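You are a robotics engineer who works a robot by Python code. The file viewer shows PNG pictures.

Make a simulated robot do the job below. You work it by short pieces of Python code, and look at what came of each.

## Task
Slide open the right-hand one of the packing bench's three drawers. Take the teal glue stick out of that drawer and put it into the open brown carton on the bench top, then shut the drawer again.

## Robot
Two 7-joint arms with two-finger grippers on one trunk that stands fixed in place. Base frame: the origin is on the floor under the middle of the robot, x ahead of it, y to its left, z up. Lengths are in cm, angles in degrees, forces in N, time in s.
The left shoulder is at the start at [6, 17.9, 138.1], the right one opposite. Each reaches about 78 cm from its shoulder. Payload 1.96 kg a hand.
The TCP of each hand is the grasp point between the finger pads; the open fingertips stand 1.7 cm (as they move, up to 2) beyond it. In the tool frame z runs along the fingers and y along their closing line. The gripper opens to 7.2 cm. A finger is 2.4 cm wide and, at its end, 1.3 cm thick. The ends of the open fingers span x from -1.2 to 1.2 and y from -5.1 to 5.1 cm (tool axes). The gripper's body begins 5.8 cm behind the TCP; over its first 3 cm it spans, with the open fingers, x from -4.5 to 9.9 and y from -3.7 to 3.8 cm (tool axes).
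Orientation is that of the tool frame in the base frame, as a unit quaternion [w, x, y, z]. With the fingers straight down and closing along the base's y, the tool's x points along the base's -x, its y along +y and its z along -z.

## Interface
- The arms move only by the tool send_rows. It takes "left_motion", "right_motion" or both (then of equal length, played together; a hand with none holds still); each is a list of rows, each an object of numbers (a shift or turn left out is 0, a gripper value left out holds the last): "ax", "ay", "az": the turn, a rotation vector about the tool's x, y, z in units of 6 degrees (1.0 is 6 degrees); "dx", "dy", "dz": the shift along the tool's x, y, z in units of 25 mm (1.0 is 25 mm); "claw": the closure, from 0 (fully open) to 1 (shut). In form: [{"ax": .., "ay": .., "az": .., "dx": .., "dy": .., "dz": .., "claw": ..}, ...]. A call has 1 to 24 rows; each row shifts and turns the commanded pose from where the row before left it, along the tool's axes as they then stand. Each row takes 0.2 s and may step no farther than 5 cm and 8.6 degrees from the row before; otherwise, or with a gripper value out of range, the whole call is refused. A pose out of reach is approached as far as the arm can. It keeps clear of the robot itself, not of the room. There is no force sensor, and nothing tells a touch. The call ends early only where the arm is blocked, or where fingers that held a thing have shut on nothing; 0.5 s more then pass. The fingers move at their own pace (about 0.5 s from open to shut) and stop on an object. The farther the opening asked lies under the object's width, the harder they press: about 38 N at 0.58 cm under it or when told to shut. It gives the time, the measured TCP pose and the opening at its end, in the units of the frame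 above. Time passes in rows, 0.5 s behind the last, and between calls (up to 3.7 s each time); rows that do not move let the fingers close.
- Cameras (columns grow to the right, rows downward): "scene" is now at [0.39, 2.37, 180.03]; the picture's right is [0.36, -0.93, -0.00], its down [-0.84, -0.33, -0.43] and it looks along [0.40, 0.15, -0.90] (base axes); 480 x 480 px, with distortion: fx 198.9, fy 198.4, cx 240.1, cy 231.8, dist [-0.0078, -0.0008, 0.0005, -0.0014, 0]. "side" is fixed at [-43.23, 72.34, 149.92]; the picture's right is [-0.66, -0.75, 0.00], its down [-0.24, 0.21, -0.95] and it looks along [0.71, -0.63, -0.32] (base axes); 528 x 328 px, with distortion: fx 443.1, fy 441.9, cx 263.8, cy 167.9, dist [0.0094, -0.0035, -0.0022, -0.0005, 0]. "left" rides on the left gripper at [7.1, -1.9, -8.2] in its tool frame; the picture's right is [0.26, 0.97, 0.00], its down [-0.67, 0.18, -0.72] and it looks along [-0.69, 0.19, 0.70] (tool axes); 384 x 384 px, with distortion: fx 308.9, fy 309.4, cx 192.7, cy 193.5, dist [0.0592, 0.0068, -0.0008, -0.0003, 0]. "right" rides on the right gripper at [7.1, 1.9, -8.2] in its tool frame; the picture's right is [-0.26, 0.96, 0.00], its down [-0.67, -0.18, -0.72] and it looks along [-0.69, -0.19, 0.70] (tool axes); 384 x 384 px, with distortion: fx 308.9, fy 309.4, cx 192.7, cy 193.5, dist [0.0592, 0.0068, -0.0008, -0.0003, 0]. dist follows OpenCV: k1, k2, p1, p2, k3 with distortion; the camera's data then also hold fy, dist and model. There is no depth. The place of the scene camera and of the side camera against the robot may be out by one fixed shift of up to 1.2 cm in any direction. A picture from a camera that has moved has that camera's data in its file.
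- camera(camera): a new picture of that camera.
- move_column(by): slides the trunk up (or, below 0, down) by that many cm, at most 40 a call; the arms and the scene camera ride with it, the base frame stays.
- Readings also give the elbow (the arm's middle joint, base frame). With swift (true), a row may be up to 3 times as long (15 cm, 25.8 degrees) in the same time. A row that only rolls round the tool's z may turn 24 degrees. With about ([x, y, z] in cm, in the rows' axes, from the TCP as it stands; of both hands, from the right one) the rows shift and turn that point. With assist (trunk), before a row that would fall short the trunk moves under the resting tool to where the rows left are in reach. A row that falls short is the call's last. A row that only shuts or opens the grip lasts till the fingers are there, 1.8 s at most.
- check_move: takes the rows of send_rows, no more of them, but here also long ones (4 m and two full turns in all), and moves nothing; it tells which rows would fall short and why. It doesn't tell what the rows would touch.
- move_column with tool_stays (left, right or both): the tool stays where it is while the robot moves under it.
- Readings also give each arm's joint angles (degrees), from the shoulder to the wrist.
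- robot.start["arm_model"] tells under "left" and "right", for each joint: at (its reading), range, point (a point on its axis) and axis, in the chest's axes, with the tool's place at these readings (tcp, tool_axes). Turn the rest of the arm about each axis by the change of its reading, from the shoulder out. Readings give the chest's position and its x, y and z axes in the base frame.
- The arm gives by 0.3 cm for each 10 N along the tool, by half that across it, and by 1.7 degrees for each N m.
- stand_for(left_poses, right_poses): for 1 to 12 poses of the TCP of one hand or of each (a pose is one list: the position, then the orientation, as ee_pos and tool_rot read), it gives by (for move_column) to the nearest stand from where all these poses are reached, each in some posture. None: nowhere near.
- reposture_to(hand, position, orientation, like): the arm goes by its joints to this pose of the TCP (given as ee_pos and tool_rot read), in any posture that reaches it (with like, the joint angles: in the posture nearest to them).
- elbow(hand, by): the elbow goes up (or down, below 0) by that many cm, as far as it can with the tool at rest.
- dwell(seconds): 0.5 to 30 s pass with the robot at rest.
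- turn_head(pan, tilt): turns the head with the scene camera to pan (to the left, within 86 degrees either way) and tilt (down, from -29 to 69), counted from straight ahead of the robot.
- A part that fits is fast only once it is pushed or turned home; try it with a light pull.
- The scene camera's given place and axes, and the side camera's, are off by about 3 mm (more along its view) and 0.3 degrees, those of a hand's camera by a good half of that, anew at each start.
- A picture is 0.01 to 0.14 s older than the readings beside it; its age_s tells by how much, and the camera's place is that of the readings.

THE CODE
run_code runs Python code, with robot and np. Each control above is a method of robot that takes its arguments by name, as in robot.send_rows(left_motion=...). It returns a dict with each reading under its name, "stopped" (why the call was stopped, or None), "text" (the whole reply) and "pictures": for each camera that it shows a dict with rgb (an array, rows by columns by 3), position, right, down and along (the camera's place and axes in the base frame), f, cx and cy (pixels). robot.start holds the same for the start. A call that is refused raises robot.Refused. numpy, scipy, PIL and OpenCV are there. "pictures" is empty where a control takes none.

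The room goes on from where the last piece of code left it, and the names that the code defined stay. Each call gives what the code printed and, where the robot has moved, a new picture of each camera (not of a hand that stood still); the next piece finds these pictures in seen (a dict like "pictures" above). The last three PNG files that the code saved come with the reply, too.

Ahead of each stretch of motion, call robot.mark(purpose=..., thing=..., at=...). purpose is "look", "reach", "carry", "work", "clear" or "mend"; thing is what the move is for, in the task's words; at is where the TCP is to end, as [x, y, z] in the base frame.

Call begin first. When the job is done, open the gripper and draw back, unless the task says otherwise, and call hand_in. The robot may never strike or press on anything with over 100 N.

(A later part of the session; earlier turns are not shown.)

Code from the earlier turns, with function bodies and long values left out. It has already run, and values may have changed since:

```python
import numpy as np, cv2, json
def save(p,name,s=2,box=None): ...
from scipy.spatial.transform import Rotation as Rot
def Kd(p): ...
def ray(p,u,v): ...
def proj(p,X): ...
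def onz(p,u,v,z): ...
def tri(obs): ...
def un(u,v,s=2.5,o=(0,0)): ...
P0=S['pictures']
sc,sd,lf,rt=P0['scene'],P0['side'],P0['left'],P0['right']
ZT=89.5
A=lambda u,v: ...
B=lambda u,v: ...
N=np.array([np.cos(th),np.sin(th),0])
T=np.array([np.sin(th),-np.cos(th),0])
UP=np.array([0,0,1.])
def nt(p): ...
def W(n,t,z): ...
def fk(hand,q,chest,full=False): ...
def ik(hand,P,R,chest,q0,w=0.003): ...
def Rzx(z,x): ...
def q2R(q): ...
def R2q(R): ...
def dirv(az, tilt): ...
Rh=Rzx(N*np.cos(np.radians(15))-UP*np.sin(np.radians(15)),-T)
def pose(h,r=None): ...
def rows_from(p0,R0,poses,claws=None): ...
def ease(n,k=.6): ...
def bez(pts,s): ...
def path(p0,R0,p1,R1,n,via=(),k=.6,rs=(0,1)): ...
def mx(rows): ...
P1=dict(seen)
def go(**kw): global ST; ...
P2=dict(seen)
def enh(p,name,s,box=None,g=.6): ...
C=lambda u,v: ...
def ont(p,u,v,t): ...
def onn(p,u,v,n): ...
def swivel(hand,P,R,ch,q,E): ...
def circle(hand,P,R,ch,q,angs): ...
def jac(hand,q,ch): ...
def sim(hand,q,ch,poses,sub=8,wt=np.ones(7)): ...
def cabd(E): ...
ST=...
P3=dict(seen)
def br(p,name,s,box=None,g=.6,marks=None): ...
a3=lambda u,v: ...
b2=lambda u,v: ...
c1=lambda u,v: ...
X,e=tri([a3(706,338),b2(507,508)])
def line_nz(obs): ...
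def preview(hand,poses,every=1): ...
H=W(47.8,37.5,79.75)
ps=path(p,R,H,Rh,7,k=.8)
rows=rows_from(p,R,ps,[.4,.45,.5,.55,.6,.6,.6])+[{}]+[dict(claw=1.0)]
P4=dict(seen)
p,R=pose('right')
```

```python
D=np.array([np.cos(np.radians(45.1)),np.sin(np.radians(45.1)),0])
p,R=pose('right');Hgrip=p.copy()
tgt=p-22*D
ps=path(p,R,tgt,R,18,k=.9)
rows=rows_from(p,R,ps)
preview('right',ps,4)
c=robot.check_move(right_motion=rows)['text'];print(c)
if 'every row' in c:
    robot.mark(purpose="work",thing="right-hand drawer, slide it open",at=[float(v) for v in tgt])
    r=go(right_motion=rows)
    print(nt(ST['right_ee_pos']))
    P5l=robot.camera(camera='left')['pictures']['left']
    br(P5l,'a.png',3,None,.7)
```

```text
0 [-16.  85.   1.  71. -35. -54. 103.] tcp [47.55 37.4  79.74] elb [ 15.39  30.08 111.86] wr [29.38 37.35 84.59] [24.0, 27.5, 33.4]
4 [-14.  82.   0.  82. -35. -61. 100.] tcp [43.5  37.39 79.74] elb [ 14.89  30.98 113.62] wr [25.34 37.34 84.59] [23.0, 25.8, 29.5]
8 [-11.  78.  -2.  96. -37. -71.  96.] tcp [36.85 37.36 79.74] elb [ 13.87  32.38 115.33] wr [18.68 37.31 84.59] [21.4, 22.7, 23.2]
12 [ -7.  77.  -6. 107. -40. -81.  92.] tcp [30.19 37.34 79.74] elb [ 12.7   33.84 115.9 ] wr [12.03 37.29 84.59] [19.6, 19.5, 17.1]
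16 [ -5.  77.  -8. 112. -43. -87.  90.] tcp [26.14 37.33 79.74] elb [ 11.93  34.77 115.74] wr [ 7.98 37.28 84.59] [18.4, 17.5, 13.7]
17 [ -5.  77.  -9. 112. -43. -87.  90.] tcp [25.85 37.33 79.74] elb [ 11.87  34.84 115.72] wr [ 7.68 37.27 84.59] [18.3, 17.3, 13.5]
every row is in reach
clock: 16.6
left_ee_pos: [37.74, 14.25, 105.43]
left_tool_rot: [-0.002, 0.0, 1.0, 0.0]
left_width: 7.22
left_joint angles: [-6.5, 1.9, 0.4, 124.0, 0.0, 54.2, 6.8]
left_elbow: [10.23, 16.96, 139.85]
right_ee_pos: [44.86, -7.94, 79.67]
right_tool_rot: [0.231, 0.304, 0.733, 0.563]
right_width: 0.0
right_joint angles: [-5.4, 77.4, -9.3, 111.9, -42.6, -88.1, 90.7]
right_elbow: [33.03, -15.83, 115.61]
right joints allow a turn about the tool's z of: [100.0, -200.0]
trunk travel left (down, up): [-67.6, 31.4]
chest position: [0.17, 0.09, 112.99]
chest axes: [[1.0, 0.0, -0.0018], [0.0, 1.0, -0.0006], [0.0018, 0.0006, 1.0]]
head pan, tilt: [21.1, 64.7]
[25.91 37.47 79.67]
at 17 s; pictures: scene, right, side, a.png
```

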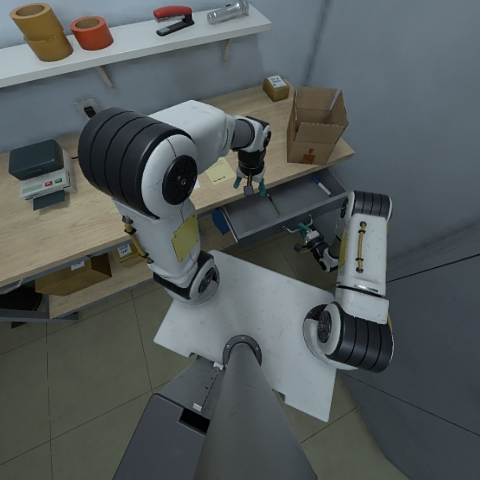

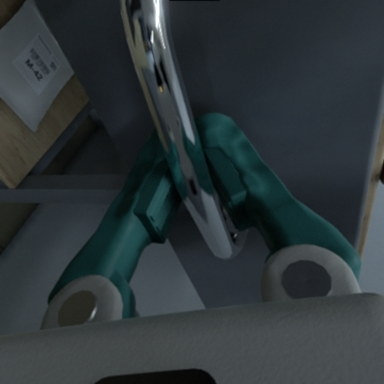

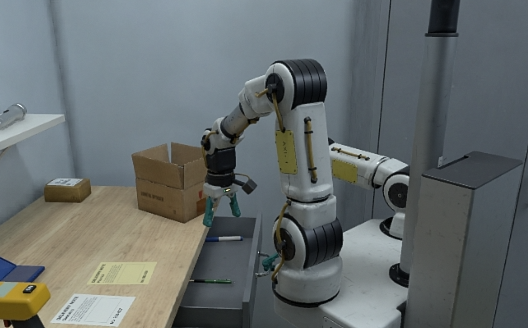

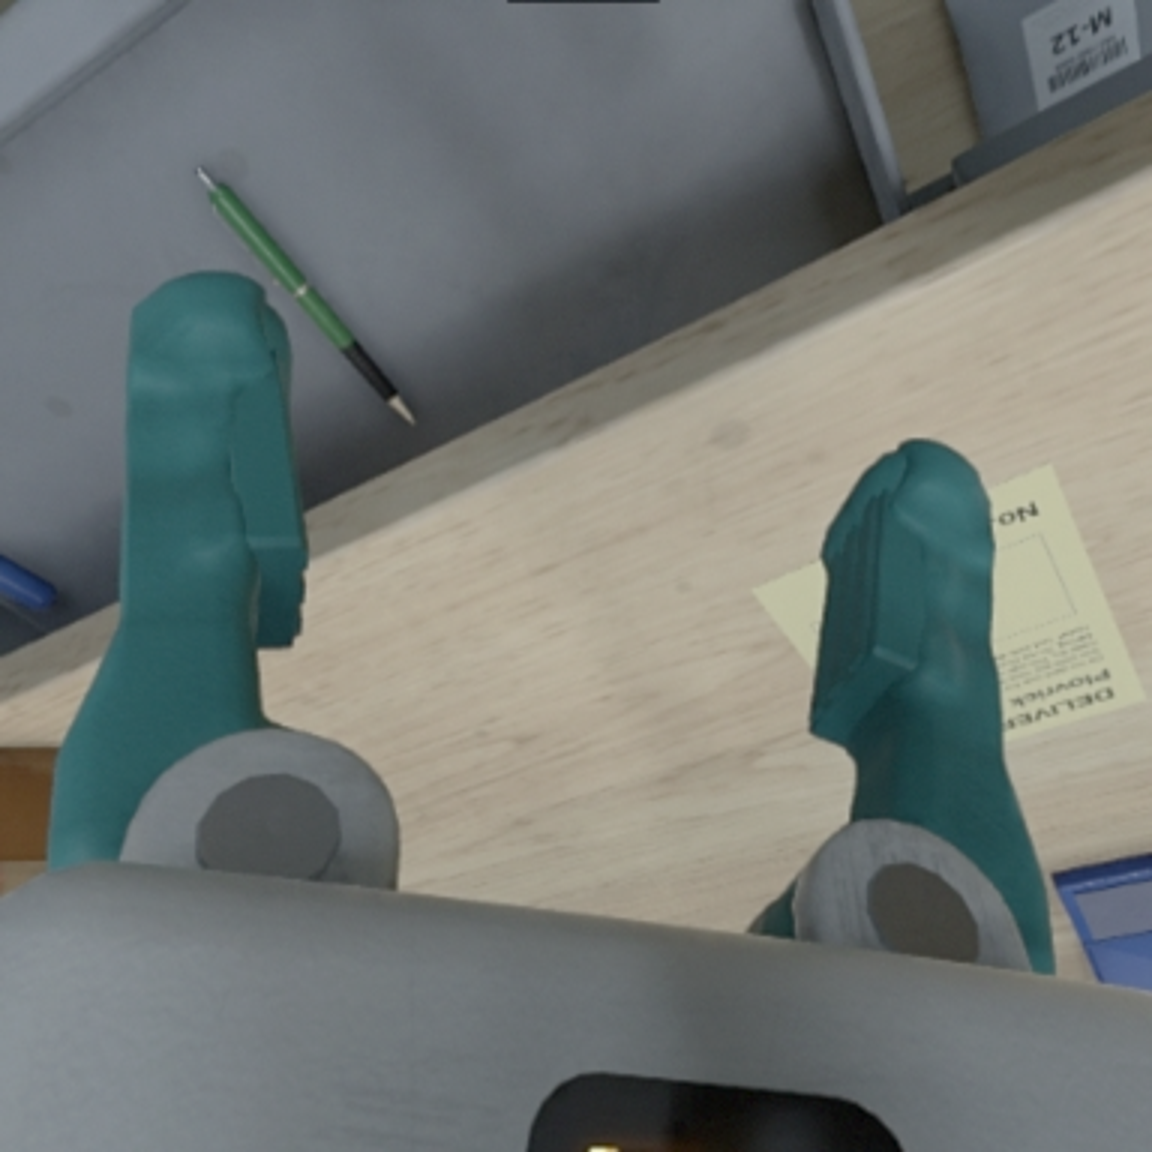

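```python
P5=dict(seen)
br(P5['scene'],'a.png',8,(210,150,360,260),.55)
br(P5['side'],'b.png',8,(150,200,290,328),.55)
for uv in [(200,170),(414,423),(440,442),(885,222),(50,597)]: print(nt(onz(P5l,*un(*uv,3),76)))
```

```text
[36.1  33.74 76.  ]
[49.87 33.87 76.  ]
[51.44 33.45 76.  ]
[51.69 10.91 76.  ]
[49.31 59.59 76.  ]
at 17 s; pictures: a.png, b.png
```

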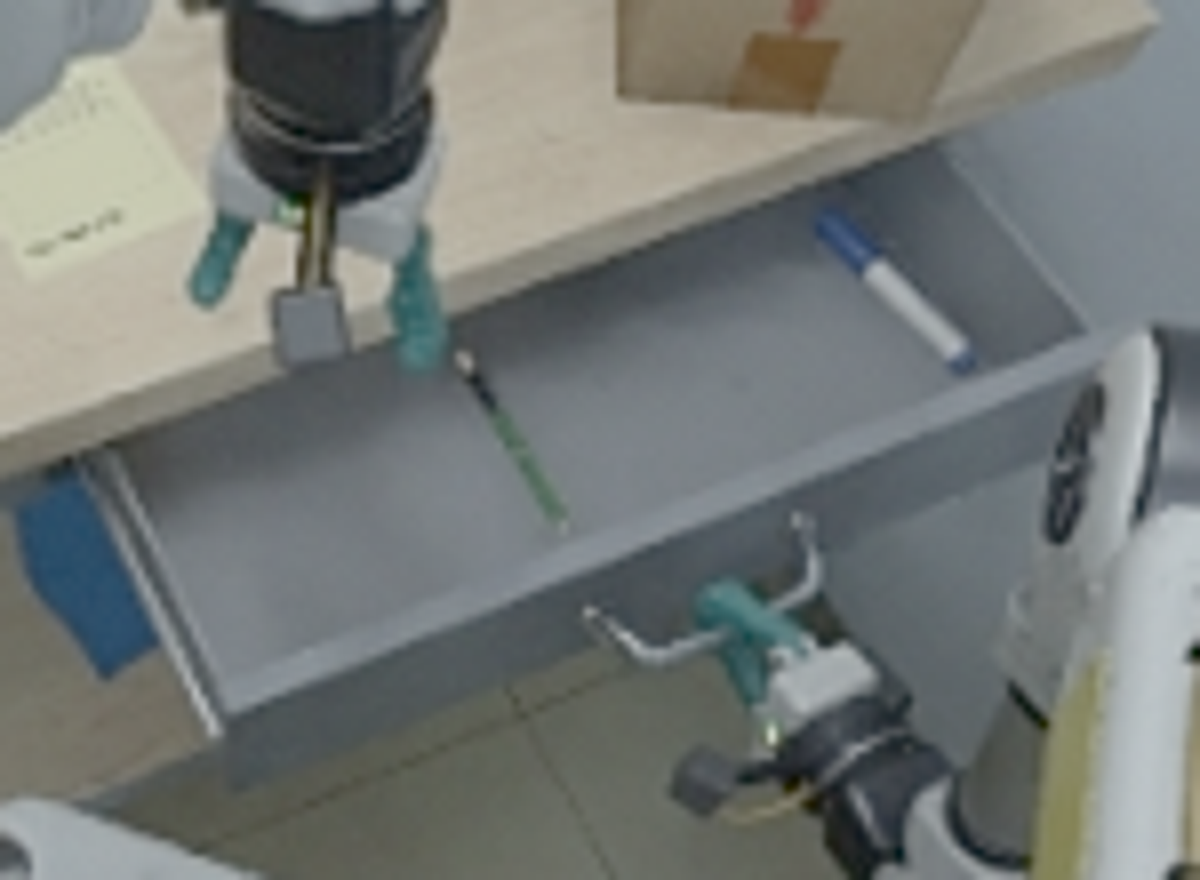

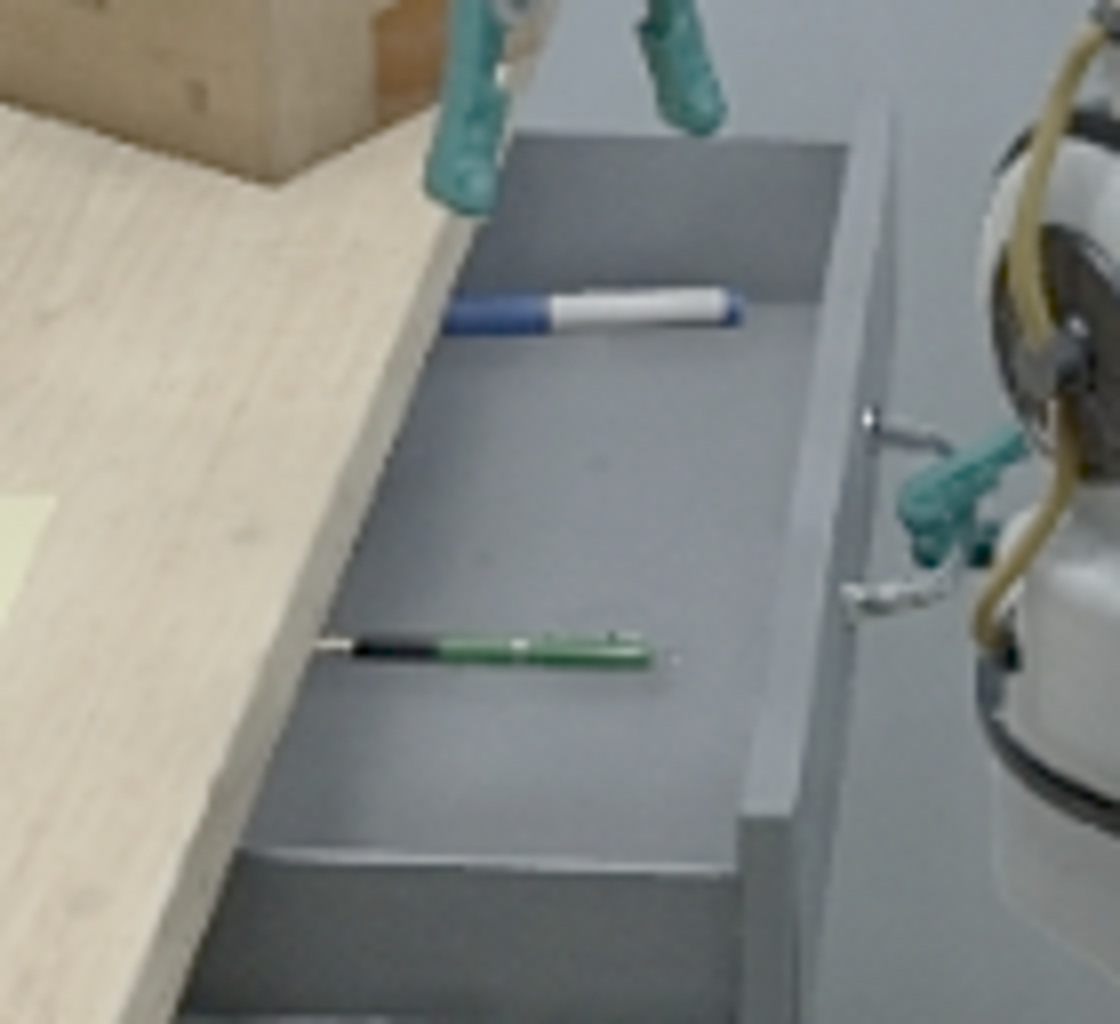

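```python
p,R=pose('right')
for extra in (0,15,25):
    R2=Rot.from_rotvec(-T*np.radians(extra)).as_matrix()@R
    print('tilt',extra,R2[:,2])
    ps=path(p,R,p-20*D,R2,10,k=0)
    preview('right',ps,1)
    print(robot.check_move(right_motion=rows_from(p,R,ps))['text'])
s5=P5['scene'];d5=P5['side']
a5=lambda u,v:(s5,*un(u,v,8,(210,150)));b5=lambda u,v:(d5,*un(u,v,8,(150,200)))
X,e=tri([a5(510,440),b5(519,650),(P5l,*un(301,291,3))]);print('pen',nt(X),e)
print('seen to',nt(onz(*a5(600,270),76.5)))
print('front top',nt(tri([a5(228,712),b5(790,815)])[0]),nt(onz(*b5(742,815),85.8)),nt(ont(*b5(500,861),11)))
```

```text
tilt 0 [ 0.68  0.68 -0.26]
0 [ -4.  78. -11. 113. -44. -90.  90.] tcp [23.91 37.46 79.67] elb [ 11.63  35.03 115.4 ] wr [ 5.75 37.42 84.54] [18.0, 16.5, 11.9]
1 [ -3.  79. -12. 115. -46. -93.  89.] tcp [21.91 37.46 79.67] elb [ 11.21  35.52 115.09] wr [ 3.75 37.41 84.54] [17.4, 15.4, 10.5]
2 [ -2.  80. -14. 117. -48. -96.  88.] tcp [19.91 37.45 79.67] elb [ 10.76  36.02 114.7 ] wr [ 1.75 37.41 84.54] [16.7, 14.3, 9.4]
3 [ -1.  81. -16. 118. -50. -99.  87.] tcp [17.91 37.44 79.67] elb [ 10.27  36.53 114.22] wr [-0.25 37.4  84.54] [16.0, 13.2, 8.6]
4 [   1.   82.  -18.  119.  -52. -101.   86.] tcp [15.91 37.44 79.67] elb [  9.75  37.03 113.67] wr [-2.25 37.39 84.54] [15.3, 12.1, 8.1]
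5 [   2.   83.  -20.  120.  -54. -104.   85.] tcp [13.91 37.43 79.67] elb [  9.18  37.54 113.04] wr [-4.25 37.38 84.54] [14.6, 10.9, 8.1]
6 [   3.   85.  -22.  120.  -56. -107.   84.] tcp [11.91 37.42 79.67] elb [  8.56  38.03 112.34] wr [-6.25 37.38 84.54] [13.8, 9.8, 8.1]
7 [   5.   86.  -24.  120.  -58. -109.   83.] tcp [ 9.91 37.42 79.67] elb [  7.88  38.52 111.58] wr [-8.25 37.37 84.54] [12.9, 8.6, 8.1]
8 [   7.   88.  -26.  120.  -60. -112.   81.] tcp [ 7.91 37.41 79.67] elb [  7.14  38.99 110.76] wr [-10.25  37.36  84.54] [12.0, 7.4, 8.1]
9 [   8.   90.  -28.  120.  -62. -114.   80.] tcp [ 5.91 37.4  79.67] elb [  6.32  39.44 109.9 ] wr [-12.25  37.36  84.54] [11.1, 6.3, 8.1]
every row is in reach
tilt 15 [ 0.61  0.61 -0.5 ]
0 [ -5.  77. -11. 114. -44. -89.  91.] tcp [23.91 37.46 79.67] elb [ 11.75  34.84 115.86] wr [ 5.89 37.42 85.02] [18.2, 16.7, 12.0]
1 [ -4.  77. -13. 117. -45. -90.  90.] tcp [21.91 37.46 79.67] elb [ 11.45  35.14 116.02] wr [ 4.03 37.41 85.49] [17.8, 15.8, 10.7]
2 [ -3.  77. -15. 119. -47. -91.  89.] tcp [19.91 37.45 79.67] elb [ 11.15  35.45 116.09] wr [ 2.19 37.41 85.95] [17.4, 14.9, 9.6]
3 [ -3.  77. -17. 121. -49. -93.  88.] tcp [17.91 37.44 79.67] elb [ 10.84  35.77 116.08] wr [ 0.36 37.4  86.41] [16.9, 14.0, 8.8]
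4 [ -2.  77. -19. 123. -50. -94.  88.] tcp [15.91 37.44 79.67] elb [ 10.51  36.11 115.98] wr [-1.46 37.39 86.87] [16.5, 13.1, 8.3]
5 [ -1.  77. -21. 125. -52. -95.  87.] tcp [13.91 37.43 79.67] elb [ 10.16  36.47 115.8 ] wr [-3.26 37.38 87.32] [16.0, 12.2, 8.1]
6 [ -0.  78. -23. 126. -54. -96.  86.] tcp [11.91 37.42 79.67] elb [  9.79  36.85 115.55] wr [-5.06 37.38 87.77] [15.4, 11.3, 8.1]
7 [  1.  79. -26. 127. -56. -98.  85.] tcp [ 9.91 37.42 79.67] elb [  9.39  37.24 115.21] wr [-6.84 37.37 88.21] [14.9, 10.3, 8.1]
8 [  2.  80. -28. 128. -58. -99.  84.] tcp [ 7.91 37.41 79.67] elb [  8.95  37.65 114.8 ] wr [-8.61 37.36 88.65] [14.3, 9.4, 8.1]
9 [   3.   81.  -31.  129.  -60. -100.   83.] tcp [ 5.91 37.4  79.67] elb [  8.47  38.08 114.32] wr [-10.37  37.36  89.08] [13.7, 8.4, 8.1]
every row is in reach
tilt 25 [ 0.54  0.54 -0.64]
0 [ -5.  76. -11. 115. -44. -88.  91.] tcp [23.91 37.46 79.67] elb [ 11.82  34.71 116.17] wr [ 5.98 37.42 85.33] [18.3, 16.8, 12.1]
1 [ -5.  75. -13. 118. -45. -88.  90.] tcp [21.91 37.46 79.67] elb [ 11.61  34.86 116.63] wr [ 4.25 37.41 86.11] [18.1, 16.0, 10.9]
2 [ -5.  75. -15. 121. -47. -88.  90.] tcp [19.91 37.45 79.67] elb [ 11.4   35.01 117.01] wr [ 2.54 37.41 86.87] [17.8, 15.3, 9.8]
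3 [ -4.  74. -18. 123. -48. -88.  90.] tcp [17.91 37.44 79.67] elb [ 11.19  35.17 117.3 ] wr [ 0.87 37.4  87.62] [17.6, 14.6, 9.0]
4 [ -4.  74. -20. 125. -50. -88.  89.] tcp [15.91 37.44 79.67] elb [ 10.98  35.34 117.52] wr [-0.76 37.39 88.36] [17.3, 13.9, 8.4]
5 [ -4.  74. -22. 128. -51. -89.  89.] tcp [13.91 37.43 79.67] elb [ 10.77  35.53 117.65] wr [-2.37 37.38 89.08] [17.0, 13.2, 8.1]
6 [ -3.  74. -24. 129. -53. -89.  88.] tcp [11.91 37.42 79.67] elb [ 10.56  35.73 117.69] wr [-3.94 37.38 89.78] [16.7, 12.5, 8.1]
7 [ -3.  74. -27. 131. -55. -89.  88.] tcp [ 9.91 37.42 79.67] elb [ 10.34  35.95 117.66] wr [-5.49 37.37 90.46] [16.4, 11.8, 8.1]
8 [ -3.  74. -29. 132. -57. -89.  87.] tcp [ 7.91 37.41 79.67] elb [ 10.11  36.2  117.54] wr [-7.   37.36 91.12] [16.1, 11.1, 8.1]
9 [ -2.  75. -32. 134. -58. -89.  86.] tcp [ 5.91 37.4  79.67] elb [  9.87  36.47 117.34] wr [-8.49 37.36 91.76] [15.7, 10.4, 8.1]
every row is in reach
pen [42.33 34.12 75.25] [0.48, 0.3, 0.28]
seen to [50.94 44.62 76.5 ]
front top [29.74 10.16 85.  ] [31.    8.91 85.8 ] [38.8  11.   82.36]
at 17 s; pictures: scene, side
```

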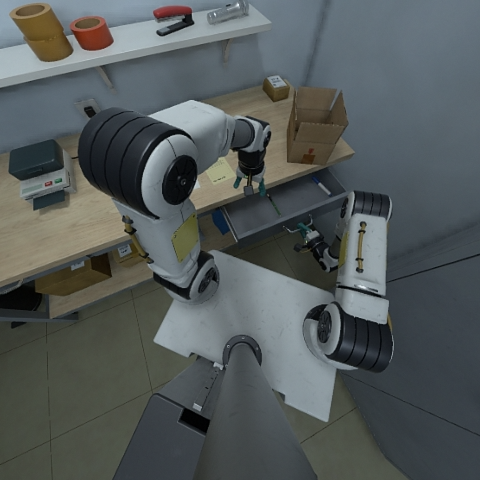

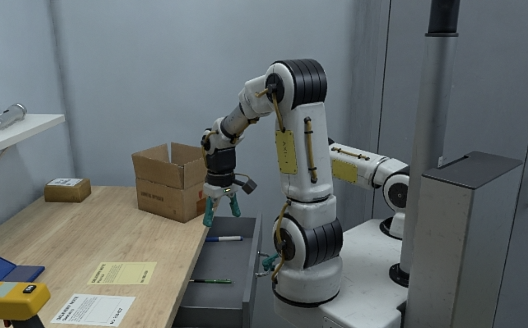

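```python
p,R=pose('right');R_grip=R.copy()
R2=Rot.from_rotvec(-T*np.radians(10)).as_matrix()@R
tgt=p-10*D
ps=path(p,R,tgt,R2,16,k=.3)
robot.mark(purpose="work",thing="right-hand drawer, slide it open",at=[float(v) for v in tgt])
r=go(right_motion=rows_from(p,R,ps))
print(nt(ST['right_ee_pos']))
P6l=robot.camera(camera='left')['pictures']['left']
br(P6l,'a.png',3,None,.7)
```

```text
clock: 20.1
left_ee_pos: [37.75, 14.2, 105.44]
left_tool_rot: [-0.001, 0.0, 1.0, 0.0]
left_width: 7.22
left_joint angles: [-6.5, 1.8, 0.4, 124.0, 0.0, 54.1, 6.8]
left_elbow: [10.23, 16.96, 139.85]
right_ee_pos: [37.67, -14.94, 79.57]
right_tool_rot: [0.203, 0.322, 0.78, 0.497]
right_width: 0.0
right_joint angles: [-2.2, 75.1, -18.7, 124.7, -50.5, -90.7, 87.3]
right_elbow: [33.18, -18.32, 116.86]
right joints allow a turn about the tool's z of: [100.0, -200.0]
trunk travel left (down, up): [-67.6, 31.4]
chest position: [0.19, 0.04, 113.0]
chest axes: [[1.0, 0.0, -0.002], [0.0, 1.0, -0.0002], [0.002, 0.0002, 1.0]]
head pan, tilt: [21.1, 64.7]
[15.88 37.28 79.57]
at 20 s; pictures: scene, right, side, a.png
```

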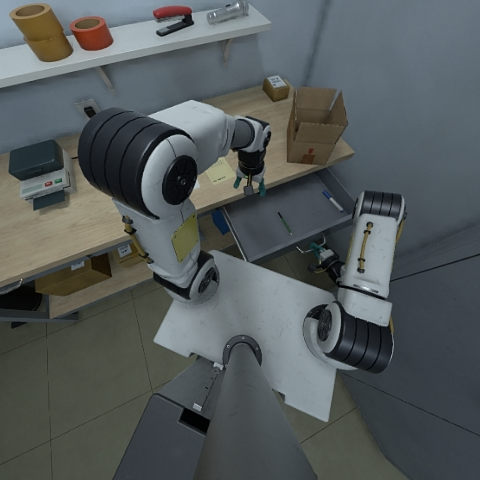

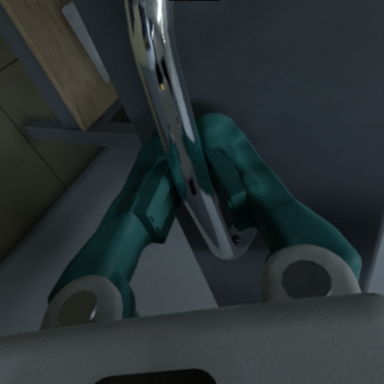

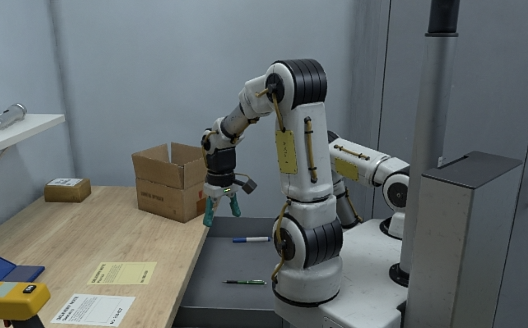

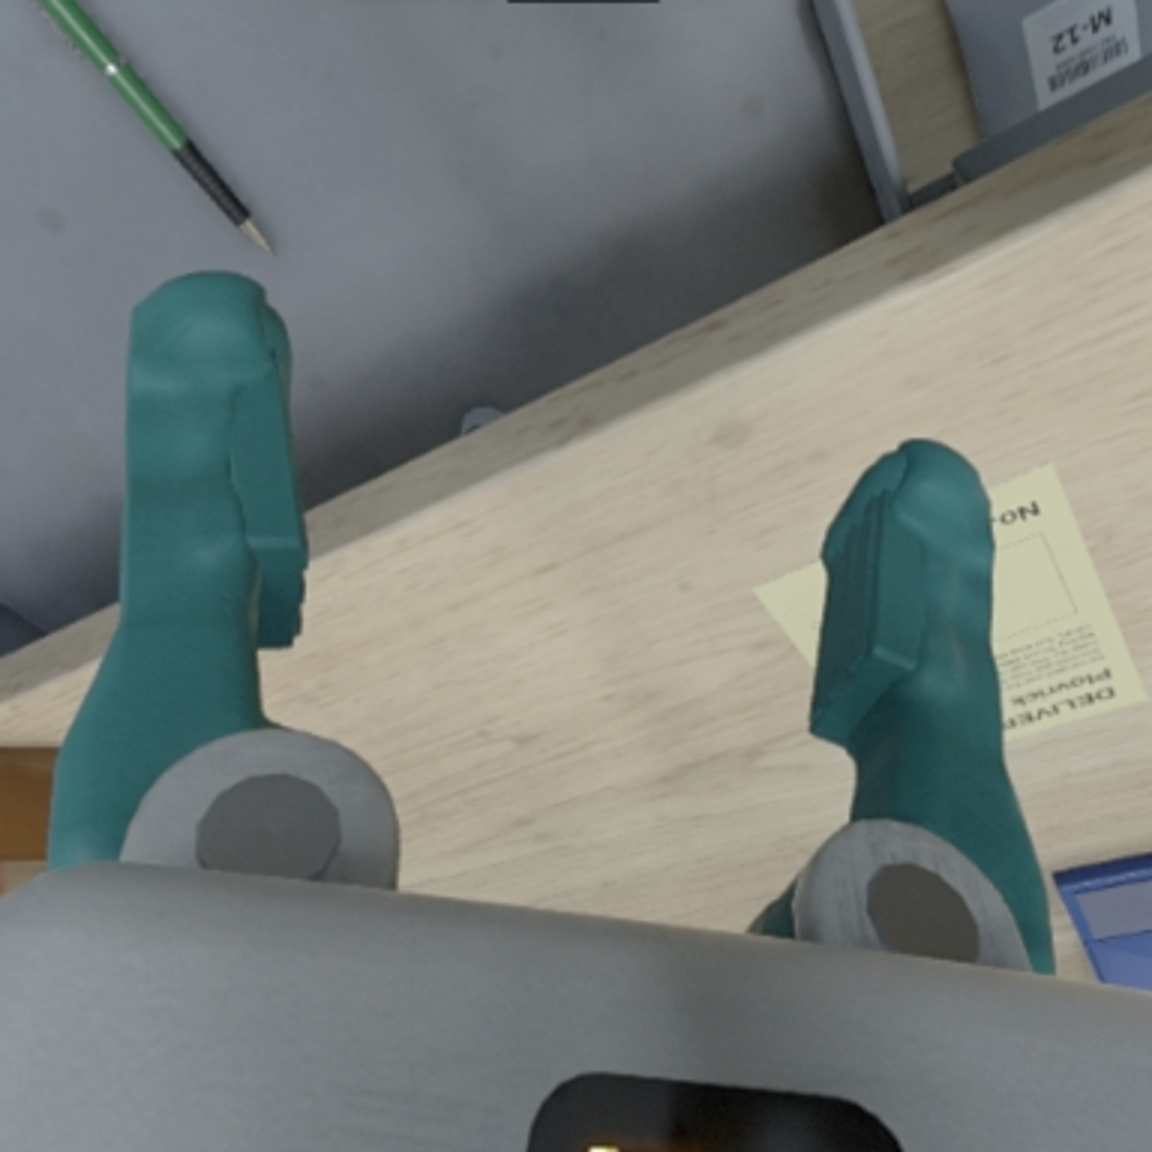

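```python
print('end',nt(onz(P6l,*un(482,425,3),76)))
p,R=pose('right')
R2=Rot.from_rotvec(-T*np.radians(8)).as_matrix()@R
tgt=p-10*D;tgt[2]=79.55
ps=path(p,R,tgt,R2,20,k=.3)
preview('right',ps,5)
rows=rows_from(p,R,ps)
c=robot.check_move(right_motion=rows)['text'];print(c)
if 'every row' in c:
    robot.mark(purpose="work",thing="right-hand drawer, slide it open",at=[float(v) for v in tgt])
    r=go(right_motion=rows)
    print(nt(ST['right_ee_pos']))
    P7l=robot.camera(camera='left')['pictures']['left']
    br(P7l,'a.png',3,None,.7)
```

```text
end [51.64 31.09 76.  ]
0 [ -2.  75. -19. 125. -51. -91.  87.] tcp [15.51 37.28 79.57] elb [ 10.41  36.1  116.76] wr [-1.48 37.3  87.62] [16.4, 13.1, 8.3]
5 [ -1.  76. -22. 127. -53. -92.  87.] tcp [13.13 37.27 79.56] elb [ 10.01  36.52 116.58] wr [-3.58 37.29 88.17] [15.8, 12.0, 8.2]
10 [  0.  77. -25. 128. -56. -94.  85.] tcp [10.3  37.27 79.56] elb [  9.49  37.06 116.22] wr [-6.06 37.28 88.82] [15.1, 10.7, 8.2]
15 [  1.  78. -28. 130. -58. -95.  84.] tcp [ 7.59 37.26 79.55] elb [  8.92  37.61 115.73] wr [-8.41 37.27 89.43] [14.3, 9.4, 8.2]
19 [  2.  79. -30. 130. -60. -96.  83.] tcp [ 5.88 37.25 79.55] elb [  8.53  37.98 115.36] wr [-9.88 37.26 89.81] [13.8, 8.6, 8.2]
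every row is in reach
clock: 24.6
left_ee_pos: [37.78, 14.41, 105.47]
left_tool_rot: [-0.002, 0.0, 1.0, -0.001]
left_width: 7.22
left_joint angles: [-6.6, 1.4, 0.5, 124.5, -0.1, 54.0, 7.0]
left_elbow: [10.21, 17.17, 139.92]
right_ee_pos: [31.65, -21.24, 79.65]
right_tool_rot: [0.182, 0.335, 0.811, 0.443]
right_width: 0.0
right_joint angles: [1.0, 78.8, -29.6, 130.2, -58.2, -96.3, 84.1]
right_elbow: [33.18, -20.14, 115.48]
right joints allow a turn about the tool's z of: [100.0, -270.0]
trunk travel left (down, up): [-67.6, 31.4]
chest position: [0.51, 0.36, 113.12]
chest axes: [[1.0, 0.0006, -0.0049], [-0.0007, 1.0, -0.003], [0.0049, 0.003, 1.0]]
head pan, tilt: [21.1, 64.7]
[ 7.17 37.44 79.65]
at 25 s; pictures: scene, right, side, a.png
```

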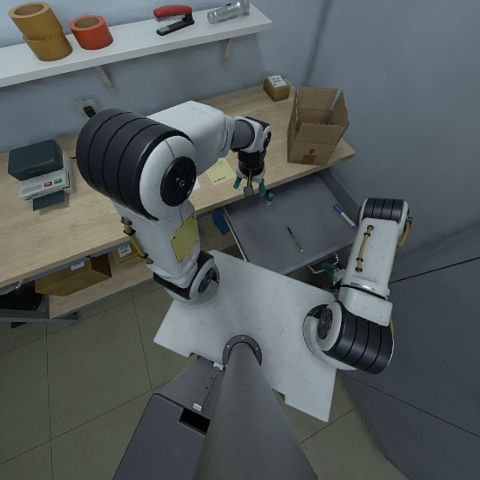

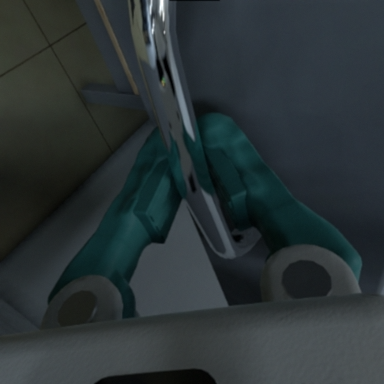

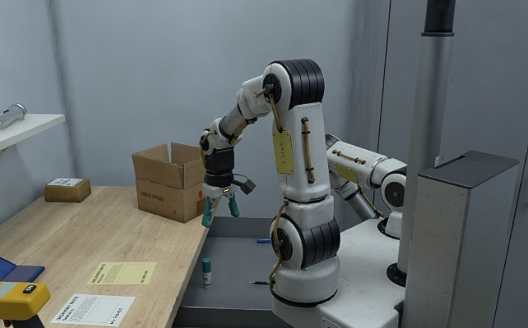

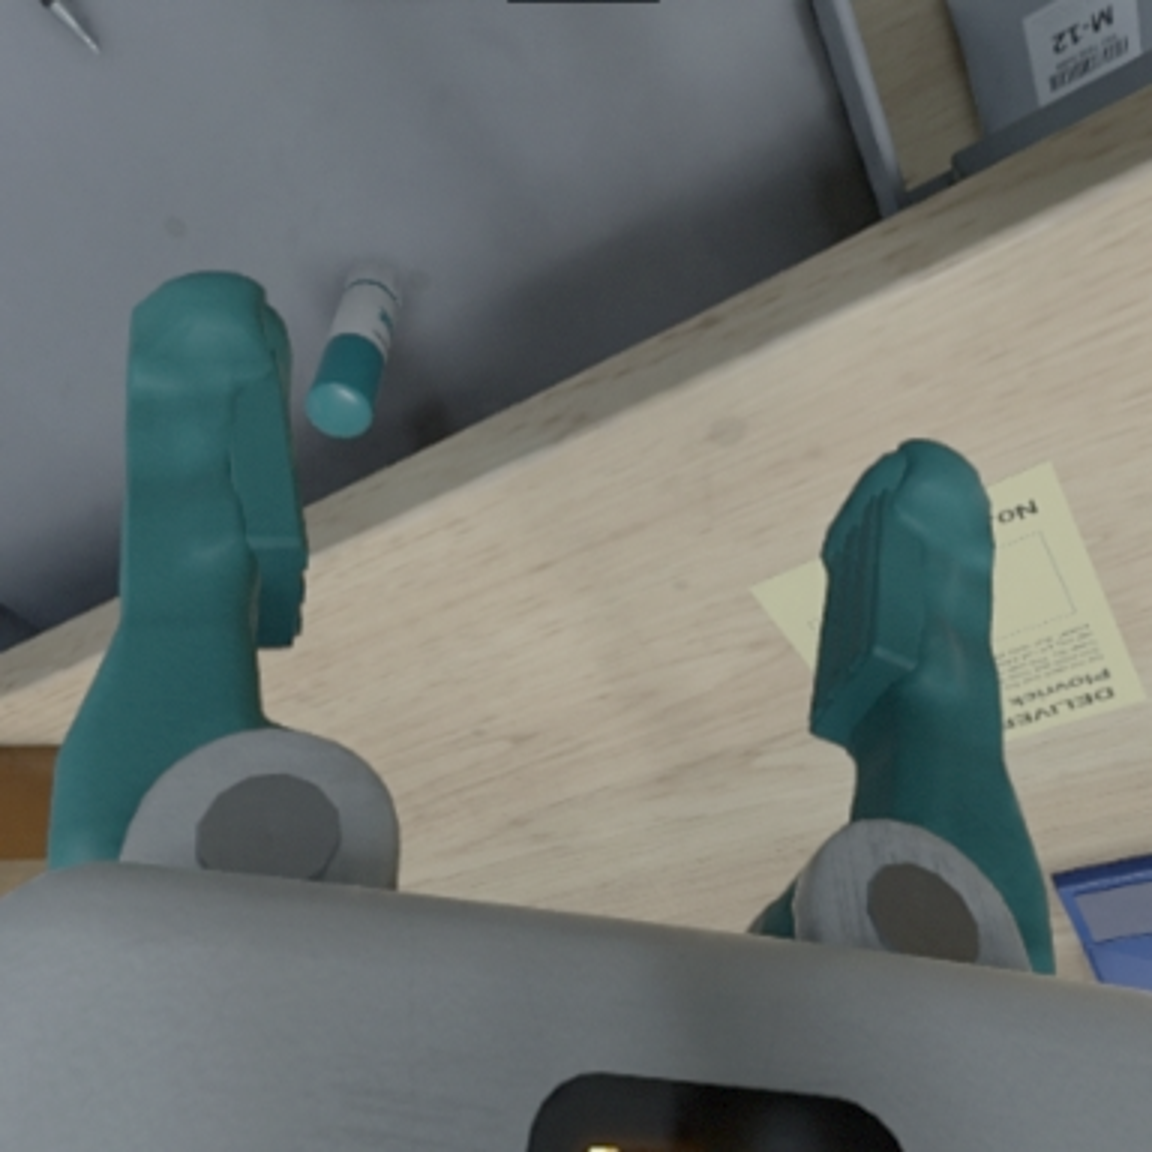

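```python
P7=dict(seen);Rcmd=(tgt.copy(),R2.copy())
br(P7['scene'],'a.png',16,(250,175,295,220),.6)
br(P7['side'],'b.png',16,(185,245,235,300),.6)
br(P7l,'c.png',10,(85,75,160,160),.7)
```

```text
at 25 s; pictures: a.png, b.png, c.png
```

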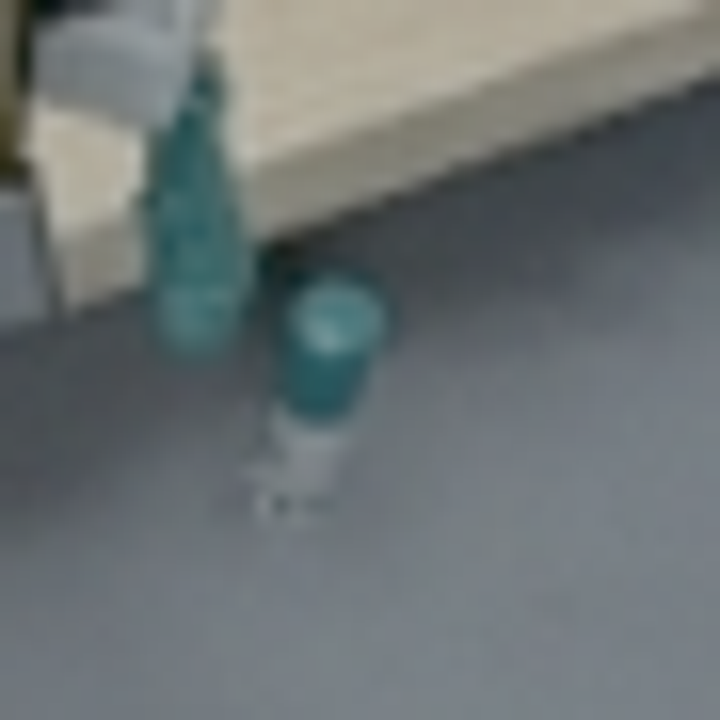

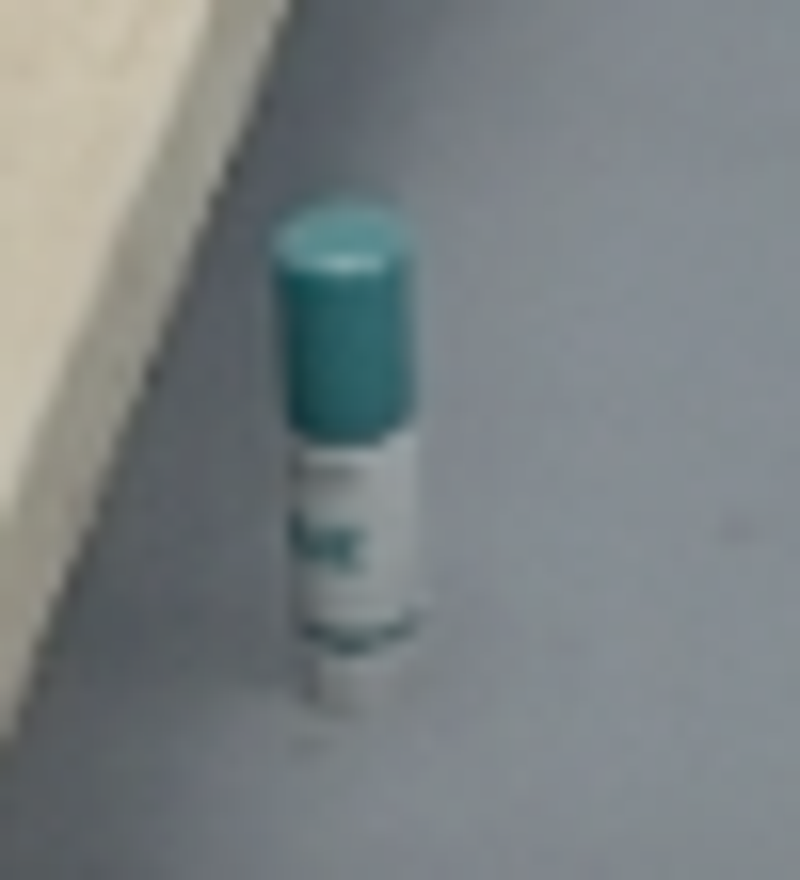

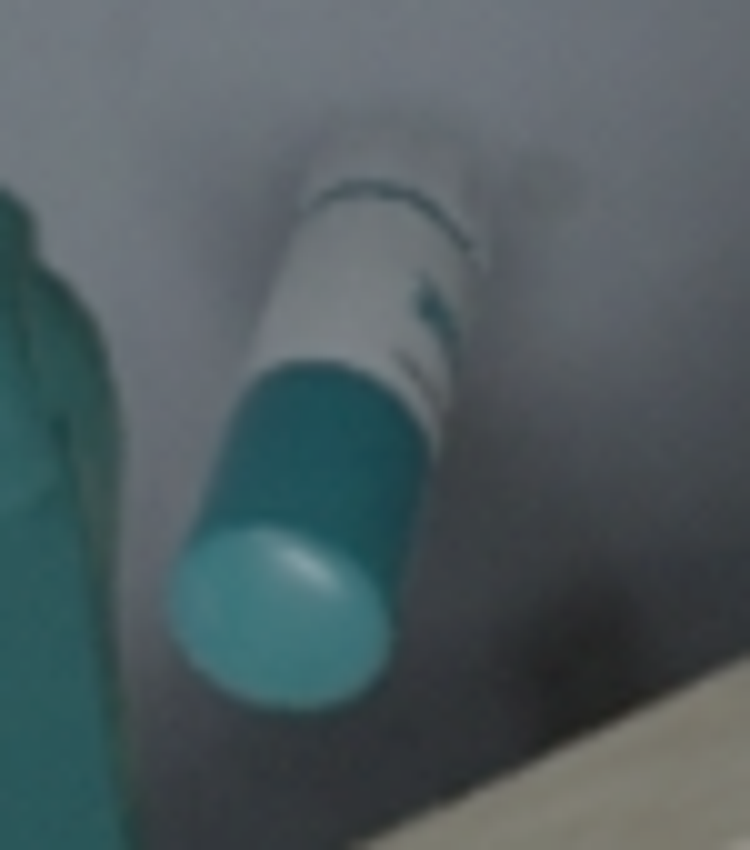

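```python
a7=lambda u,v:(P7['scene'],*un(u,v,16,(250,175)));b7=lambda u,v:(P7['side'],*un(u,v,16,(185,245)));c7=lambda u,v:(P7l,*un(u,v,10,(85,75)))
X,e=tri([a7(337,316),b7(343,238),c7(281,619)]);print('top',X,nt(X),e);GT=X
for pair in ([a7(337,316),c7(281,619)],[b7(343,238),c7(281,619)],[a7(337,316),b7(343,238)]):
    Y,e=tri(pair);print(nt(Y),e)
X,e=tri([b7(358,690),c7(392,190)]);print('bottom',nt(X),e)
print('dia',np.linalg.norm(onz(*c7(168,595),GT[2])-onz(*c7(394,640),GT[2])),np.linalg.norm(onz(*b7(278,240),GT[2])-onz(*b7(410,240),GT[2])))
print('cap low',nt(ont(*b7(348,445),nt(GT)[1]-1.1)),'base',nt(ont(*b7(352,712),nt(GT)[1]-1.1)))
for uv in [(310,558),(600,427),(1150,160)]: print('edge',nt(onz(P7l,*un(*uv,3),ZT)))
print('under',nt(onn(P7l,*un(600,362,3),45.9)))
br(P5['scene'],'a.png',10,(270,75,365,175),.7)
```

```text
top [53.64  8.89 83.65] [44.05 31.87 83.65] [0.03, 0.07, 0.09]
[44.01 31.81 83.79] [0.05, 0.05]
[44.08 31.96 83.59] [0.07, 0.07]
[44.01 31.82 83.65] [0.03, 0.03]
bottom [44.03 32.06 73.82] [0.12, 0.12]
dia 2.567670680542909 2.409285829596756
cap low [43.86 30.77 79.94] base [44.02 30.77 74.25]
edge [45.9  33.46 89.5 ]
edge [46.11 21.54 89.5 ]
edge [46.05  5.81 89.5 ]
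under [45.9  21.37 86.17]
at 25 s; pictures: a.png
```

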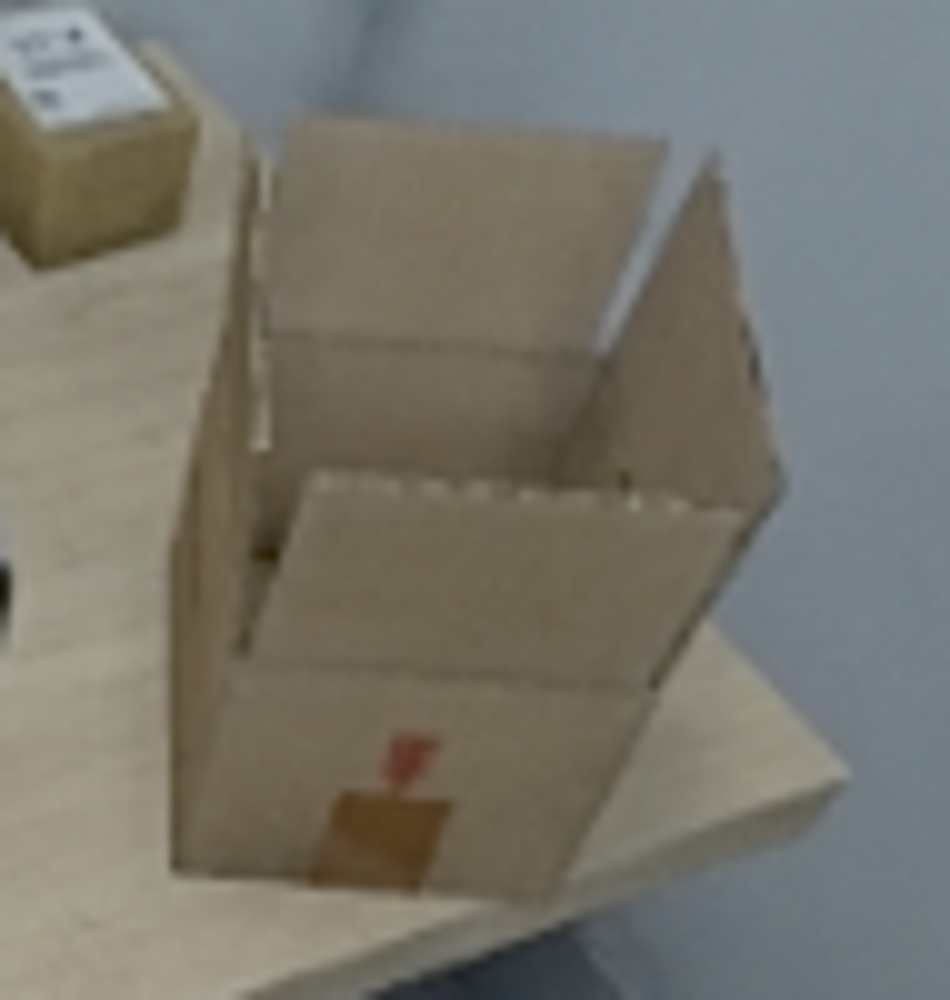

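```python
E5=lambda u,v:(P5['scene'],*un(u,v,10,(270,75)))
L0=lambda u,v:(lf,*un(u,v))
CP={}
for name,obs in {
 'flap near L':[A(503,419),B(445,207),E5(313,477)],
 'flap near R':[A(775,438),B(630,135),E5(744,512)],
 'rim near L':[B(442,358),E5(243,657)],
 'rim near R':[A(755,520),B(636,272),E5(657,688)],
 'left flap near':[B(407,207),E5(197,450)],
 'left flap far':[B(132,150),E5(250,145)],
 'right flap near':[A(808,430),B(636,123),E5(786,486)],
 'right flap far':[A(790,186),B(368,72),E5(716,146)],
 'rim far L':[A(507,265),B(156,286),E5(268,331)],
 'rim far R':[A(728,284),E5(600,355)],
 'bot near L':[A(460,603),B(446,559),E5(173,870),L0(286,344)],
 'bot near R':[A(704,624),B(642,455),E5(548,906),L0(58,342)]}.items():
    X,e=tri(obs);CP[name]=X;print(name,X,e)
ca=np.radians(16);CU=np.array([np.cos(ca),np.sin(ca),0]);CV=np.array([-np.sin(ca),np.cos(ca),0]);CO=(CP['bot near L']+CP['bot near R'])/2;CO[2]=0
def cc(X): X=np.array(X)-CO;return np.array([X@CU,X@CV,X[2]]).round(2)
def CW(u,v,z): return CO+u*CU+v*CV+z*UP
for k,v in CP.items(): print(k,cc(v))
G=W(44.05,31.9,81.6);Rg=Rzx(dirv(42,40),-N)
p,R=pose('left');preG=G-7*Rg[:,2]
ps1=path(p,R,preG,Rg,12,via=[preG-7*Rg[:,2]],k=.5)
ps2=path(preG,Rg,G,Rg,3)
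Rc=Rzx(dirv(8,40),[-1,0,0]);Cdrop=CW(3.5,2.5,108.5)
ps3=path(G,Rg,Cdrop+UP*11,Rc,14,via=[W(38,31.9,100),W(42,33,122)])+path(Cdrop+UP*11,Rc,Cdrop,Rc,3)
print(Cdrop)
qs=preview('left',ps1+ps2+ps3,1)
```

```text
flap near L [ 66.89   6.44 109.36] [0.76, 0.09, 0.75]
flap near R [ 71.29  -8.11 109.16] [0.4, 0.11, 0.46]
rim near L [ 68.22   6.35 100.82] [0.04, 0.04]
rim near R [ 72.7   -9.03 100.72] [0.1, 0.04, 0.12]
left flap near [ 65.24   9.58 110.43] [0.11, 0.11]
left flap far [ 87.45  12.91 108.58] [0.39, 0.39]
right flap near [ 72.57  -9.46 109.35] [0.16, 0.1, 0.19]
right flap far [ 92.3   -4.37 109.12] [0.24, 0.22, 0.06]
rim far L [89.77 11.07 99.8 ] [0.49, 0.46, 0.58]
rim far R [ 91.87  -3.26 100.78] [0.06, 0.06]
bot near L [68.46  6.78 89.5 ] [0.09, 0.08, 0.08, 0.08]
bot near R [72.89 -9.3  89.39] [0.11, 0.13, 0.37, 0.3]
flap near L [ -1.52   8.45 109.36]
flap near R [ -1.3   -6.75 109.16]
rim near L [ -0.26   7.99 100.82]
rim near R [ -0.2   -8.03 100.72]
left flap near [ -2.24  11.92 110.43]
left flap far [ 20.03   9.   108.58]
right flap near [ -0.44  -8.4  109.35]
right flap far [ 19.93  -8.95 109.12]
rim far L [21.75  6.59 99.8 ]
rim far R [ 19.82  -7.76 100.78]
bot near L [ 0.09  8.34 89.5 ]
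bot near R [-0.09 -8.34 89.39]
[ 73.35   2.11 108.5 ]
0 [ -8.   5.   1. 124.  -1.  50.  12.] tcp [ 36.65  18.19 104.14] elb [ 20.71  -3.78 139.8 ] wr [ 36.1   17.92 122.93] [54.7, 50.6, 47.8]
1 [-10.   8.   2. 124.  -4.  44.  20.] tcp [ 36.49  20.04 102.42] elb [ 21.39  -2.31 139.41] wr [ 35.08  19.41 121.15] [53.7, 49.4, 46.2]
2 [-13.  12.   2. 123.  -9.  39.  31.] tcp [ 36.36  22.08 100.45] elb [ 22.05  -0.42 138.8 ] wr [ 33.9   21.08 119.06] [52.3, 47.9, 44.2]
3 [-19.  17.   0. 121. -15.  34.  44.] tcp [36.33 24.14 98.36] elb [ 22.4    1.86 137.92] wr [ 32.67  22.81 116.76] [50.5, 46.0, 42.3]
4 [-25.  23.  -4. 119. -22.  29.  57.] tcp [36.41 26.08 96.27] elb [ 22.16   4.41 136.75] wr [ 31.46  24.5  114.34] [48.2, 43.8, 40.4]
5 [-33.  28. -10. 117. -27.  26.  71.] tcp [36.63 27.78 94.27] elb [ 21.21   7.06 135.31] wr [ 30.34  26.06 111.91] [45.4, 41.2, 38.6]
6 [-40.  34. -16. 114. -31.  24.  83.] tcp [36.98 29.17 92.44] elb [ 19.69   9.54 133.59] wr [ 29.39  27.43 109.55] [42.5, 38.6, 37.1]
7 [-47.  40. -22. 111. -33.  22.  93.] tcp [37.44 30.22 90.82] elb [ 17.93  11.65 131.66] wr [ 28.64  28.58 107.35] [39.8, 36.1, 35.9]
8 [-52.  46. -26. 108. -33.  22. 101.] tcp [37.99 30.94 89.46] elb [ 16.27  13.3  129.68] wr [ 28.1   29.5  105.38] [37.5, 34.0, 35.0]
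9 [-55.  51. -30. 105. -33.  22. 107.] tcp [38.57 31.37 88.37] elb [ 14.91  14.5  127.81] wr [ 27.75  30.18 103.7 ] [35.8, 32.4, 34.4]
10 [-58.  55. -32. 103. -32.  22. 112.] tcp [39.11 31.58 87.54] elb [ 13.91  15.31 126.23] wr [ 27.57  30.65 102.35] [34.6, 31.3, 34.0]
11 [-59.  58. -34. 102. -31.  22. 116.] tcp [39.56 31.64 86.96] elb [ 13.26  15.83 125.05] wr [ 27.5   30.94 101.37] [33.8, 30.6, 33.8]
12 [-57.  61. -34. 100. -31.  21. 116.] tcp [40.86 31.72 85.41] elb [ 14.05  16.6  123.63] wr [28.79 31.02 99.82] [33.6, 30.9, 34.9]
13 [-53.  66. -33.  95. -31.  19. 116.] tcp [42.75 31.83 83.15] elb [ 15.36  17.53 121.48] wr [30.69 31.13 97.55] [33.5, 31.5, 36.6]
14 [-51.  69. -33.  92. -31.  18. 116.] tcp [44.05 31.9  81.6 ] elb [ 16.35  18.03 119.97] wr [31.99 31.2  96.  ] [33.6, 32.0, 37.8]
15 [-53.  65. -33.  96. -32.  18. 114.] tcp [43.41 31.91 83.67] elb [ 15.71  17.44 121.84] wr [31.35 30.94 98.06] [33.7, 31.9, 37.3]
16 [-55.  59. -34. 100. -34.  18. 112.] tcp [42.65 31.94 86.66] elb [ 15.08  16.36 124.45] wr [ 30.59  30.59 101.01] [34.3, 32.0, 36.8]
17 [-56.  52. -35. 104. -36.  19. 108.] tcp [41.94 32.04 90.4 ] elb [ 14.76  14.65 127.55] wr [ 29.9   30.21 104.72] [35.6, 32.7, 36.3]
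18 [-57.  44. -35. 107. -38.  22. 102.] tcp [41.42 32.28 94.71] elb [ 14.98  12.31 130.77] wr [ 29.44  29.89 109.  ] [37.7, 34.1, 36.0]
19 [-56.  35. -34. 108. -39.  26.  95.] tcp [41.23 32.73 99.33] elb [ 15.76   9.58 133.62] wr [ 29.37  29.74 113.6 ] [40.5, 36.1, 36.0]
20 [-54.  28. -32. 107. -39.  30.  85.] tcp [ 41.46  33.49 103.99] elb [ 16.83   7.02 135.65] wr [ 29.75  29.88 118.25] [43.3, 38.1, 36.3]
21 [-50.  23. -28. 103. -36.  35.  74.] tcp [ 42.14  34.66 108.39] elb [ 17.86   5.3  136.73] wr [ 30.64  30.4  122.64] [45.3, 39.7, 36.9]
22 [-45.  22. -25.  96. -31.  38.  62.] tcp [ 43.26  36.27 112.25] elb [ 18.83   4.78 136.99] wr [ 32.02  31.4  126.51] [46.2, 40.6, 37.8]
23 [-39.  24. -21.  87. -26.  42.  50.] tcp [ 44.76  38.34 115.36] elb [ 19.95   5.45 136.51] wr [ 33.81  32.88 129.63] [46.2, 41.0, 38.9]
24 [-34.  29. -18.  75. -20.  46.  40.] tcp [ 46.53  40.81 117.61] elb [ 21.44   7.03 135.29] wr [ 35.88  34.82 131.9 ] [45.6, 41.0, 40.3]
25 [-28.  36. -14.  61. -16.  50.  31.] tcp [ 48.42  43.52 118.98] elb [ 23.39   9.21 133.12] wr [ 38.08  37.07 133.3 ] [44.9, 41.0, 41.9]
26 [-24.  46. -11.  43. -13.  57.  24.] tcp [ 50.26  46.26 119.6 ] elb [ 25.8   11.78 129.51] wr [ 40.22  39.43 133.95] [44.3, 41.3, 43.6]
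27 [-20.  57.  -9.  24. -10.  64.  19.] tcp [ 51.49  47.92 119.31] elb [ 27.98  13.8  125.03] wr [ 41.78  40.75 133.72] [44.3, 42.0, 45.0]
28 [  -1. 1225. 1144. -642. 1083. -540. 1154.] tcp [16.99 10.68 82.39] elb [25.    4.03 90.11] wr [ 2.05 19.   74.59] [50.0, 42.1, 27.0]
29 [ 565. 1059. -517. -303. 1442. -677.  333.] tcp [ 62.83  28.69 138.05] elb [ 28.95  -2.52 137.13] wr [ 51.98  16.42 147.29] [57.7, 57.8, 62.2]
30 [ 524. 1024. -535. -320. 1414. -670.  386.] tcp [ 52.45  48.67 111.07] elb [ 29.02  13.11 125.32] wr [ 42.97  41.35 125.57] [45.5, 43.5, 46.2]
31 [ 523. 1004. -533. -352. 1414. -659.  380.] tcp [ 53.09  50.64 108.5 ] elb [ 29.46  15.92 116.16] wr [ 43.48  43.31 122.9 ] [43.9, 42.7, 46.5]
at 25 s; pictures: none, as the robot has not moved
```

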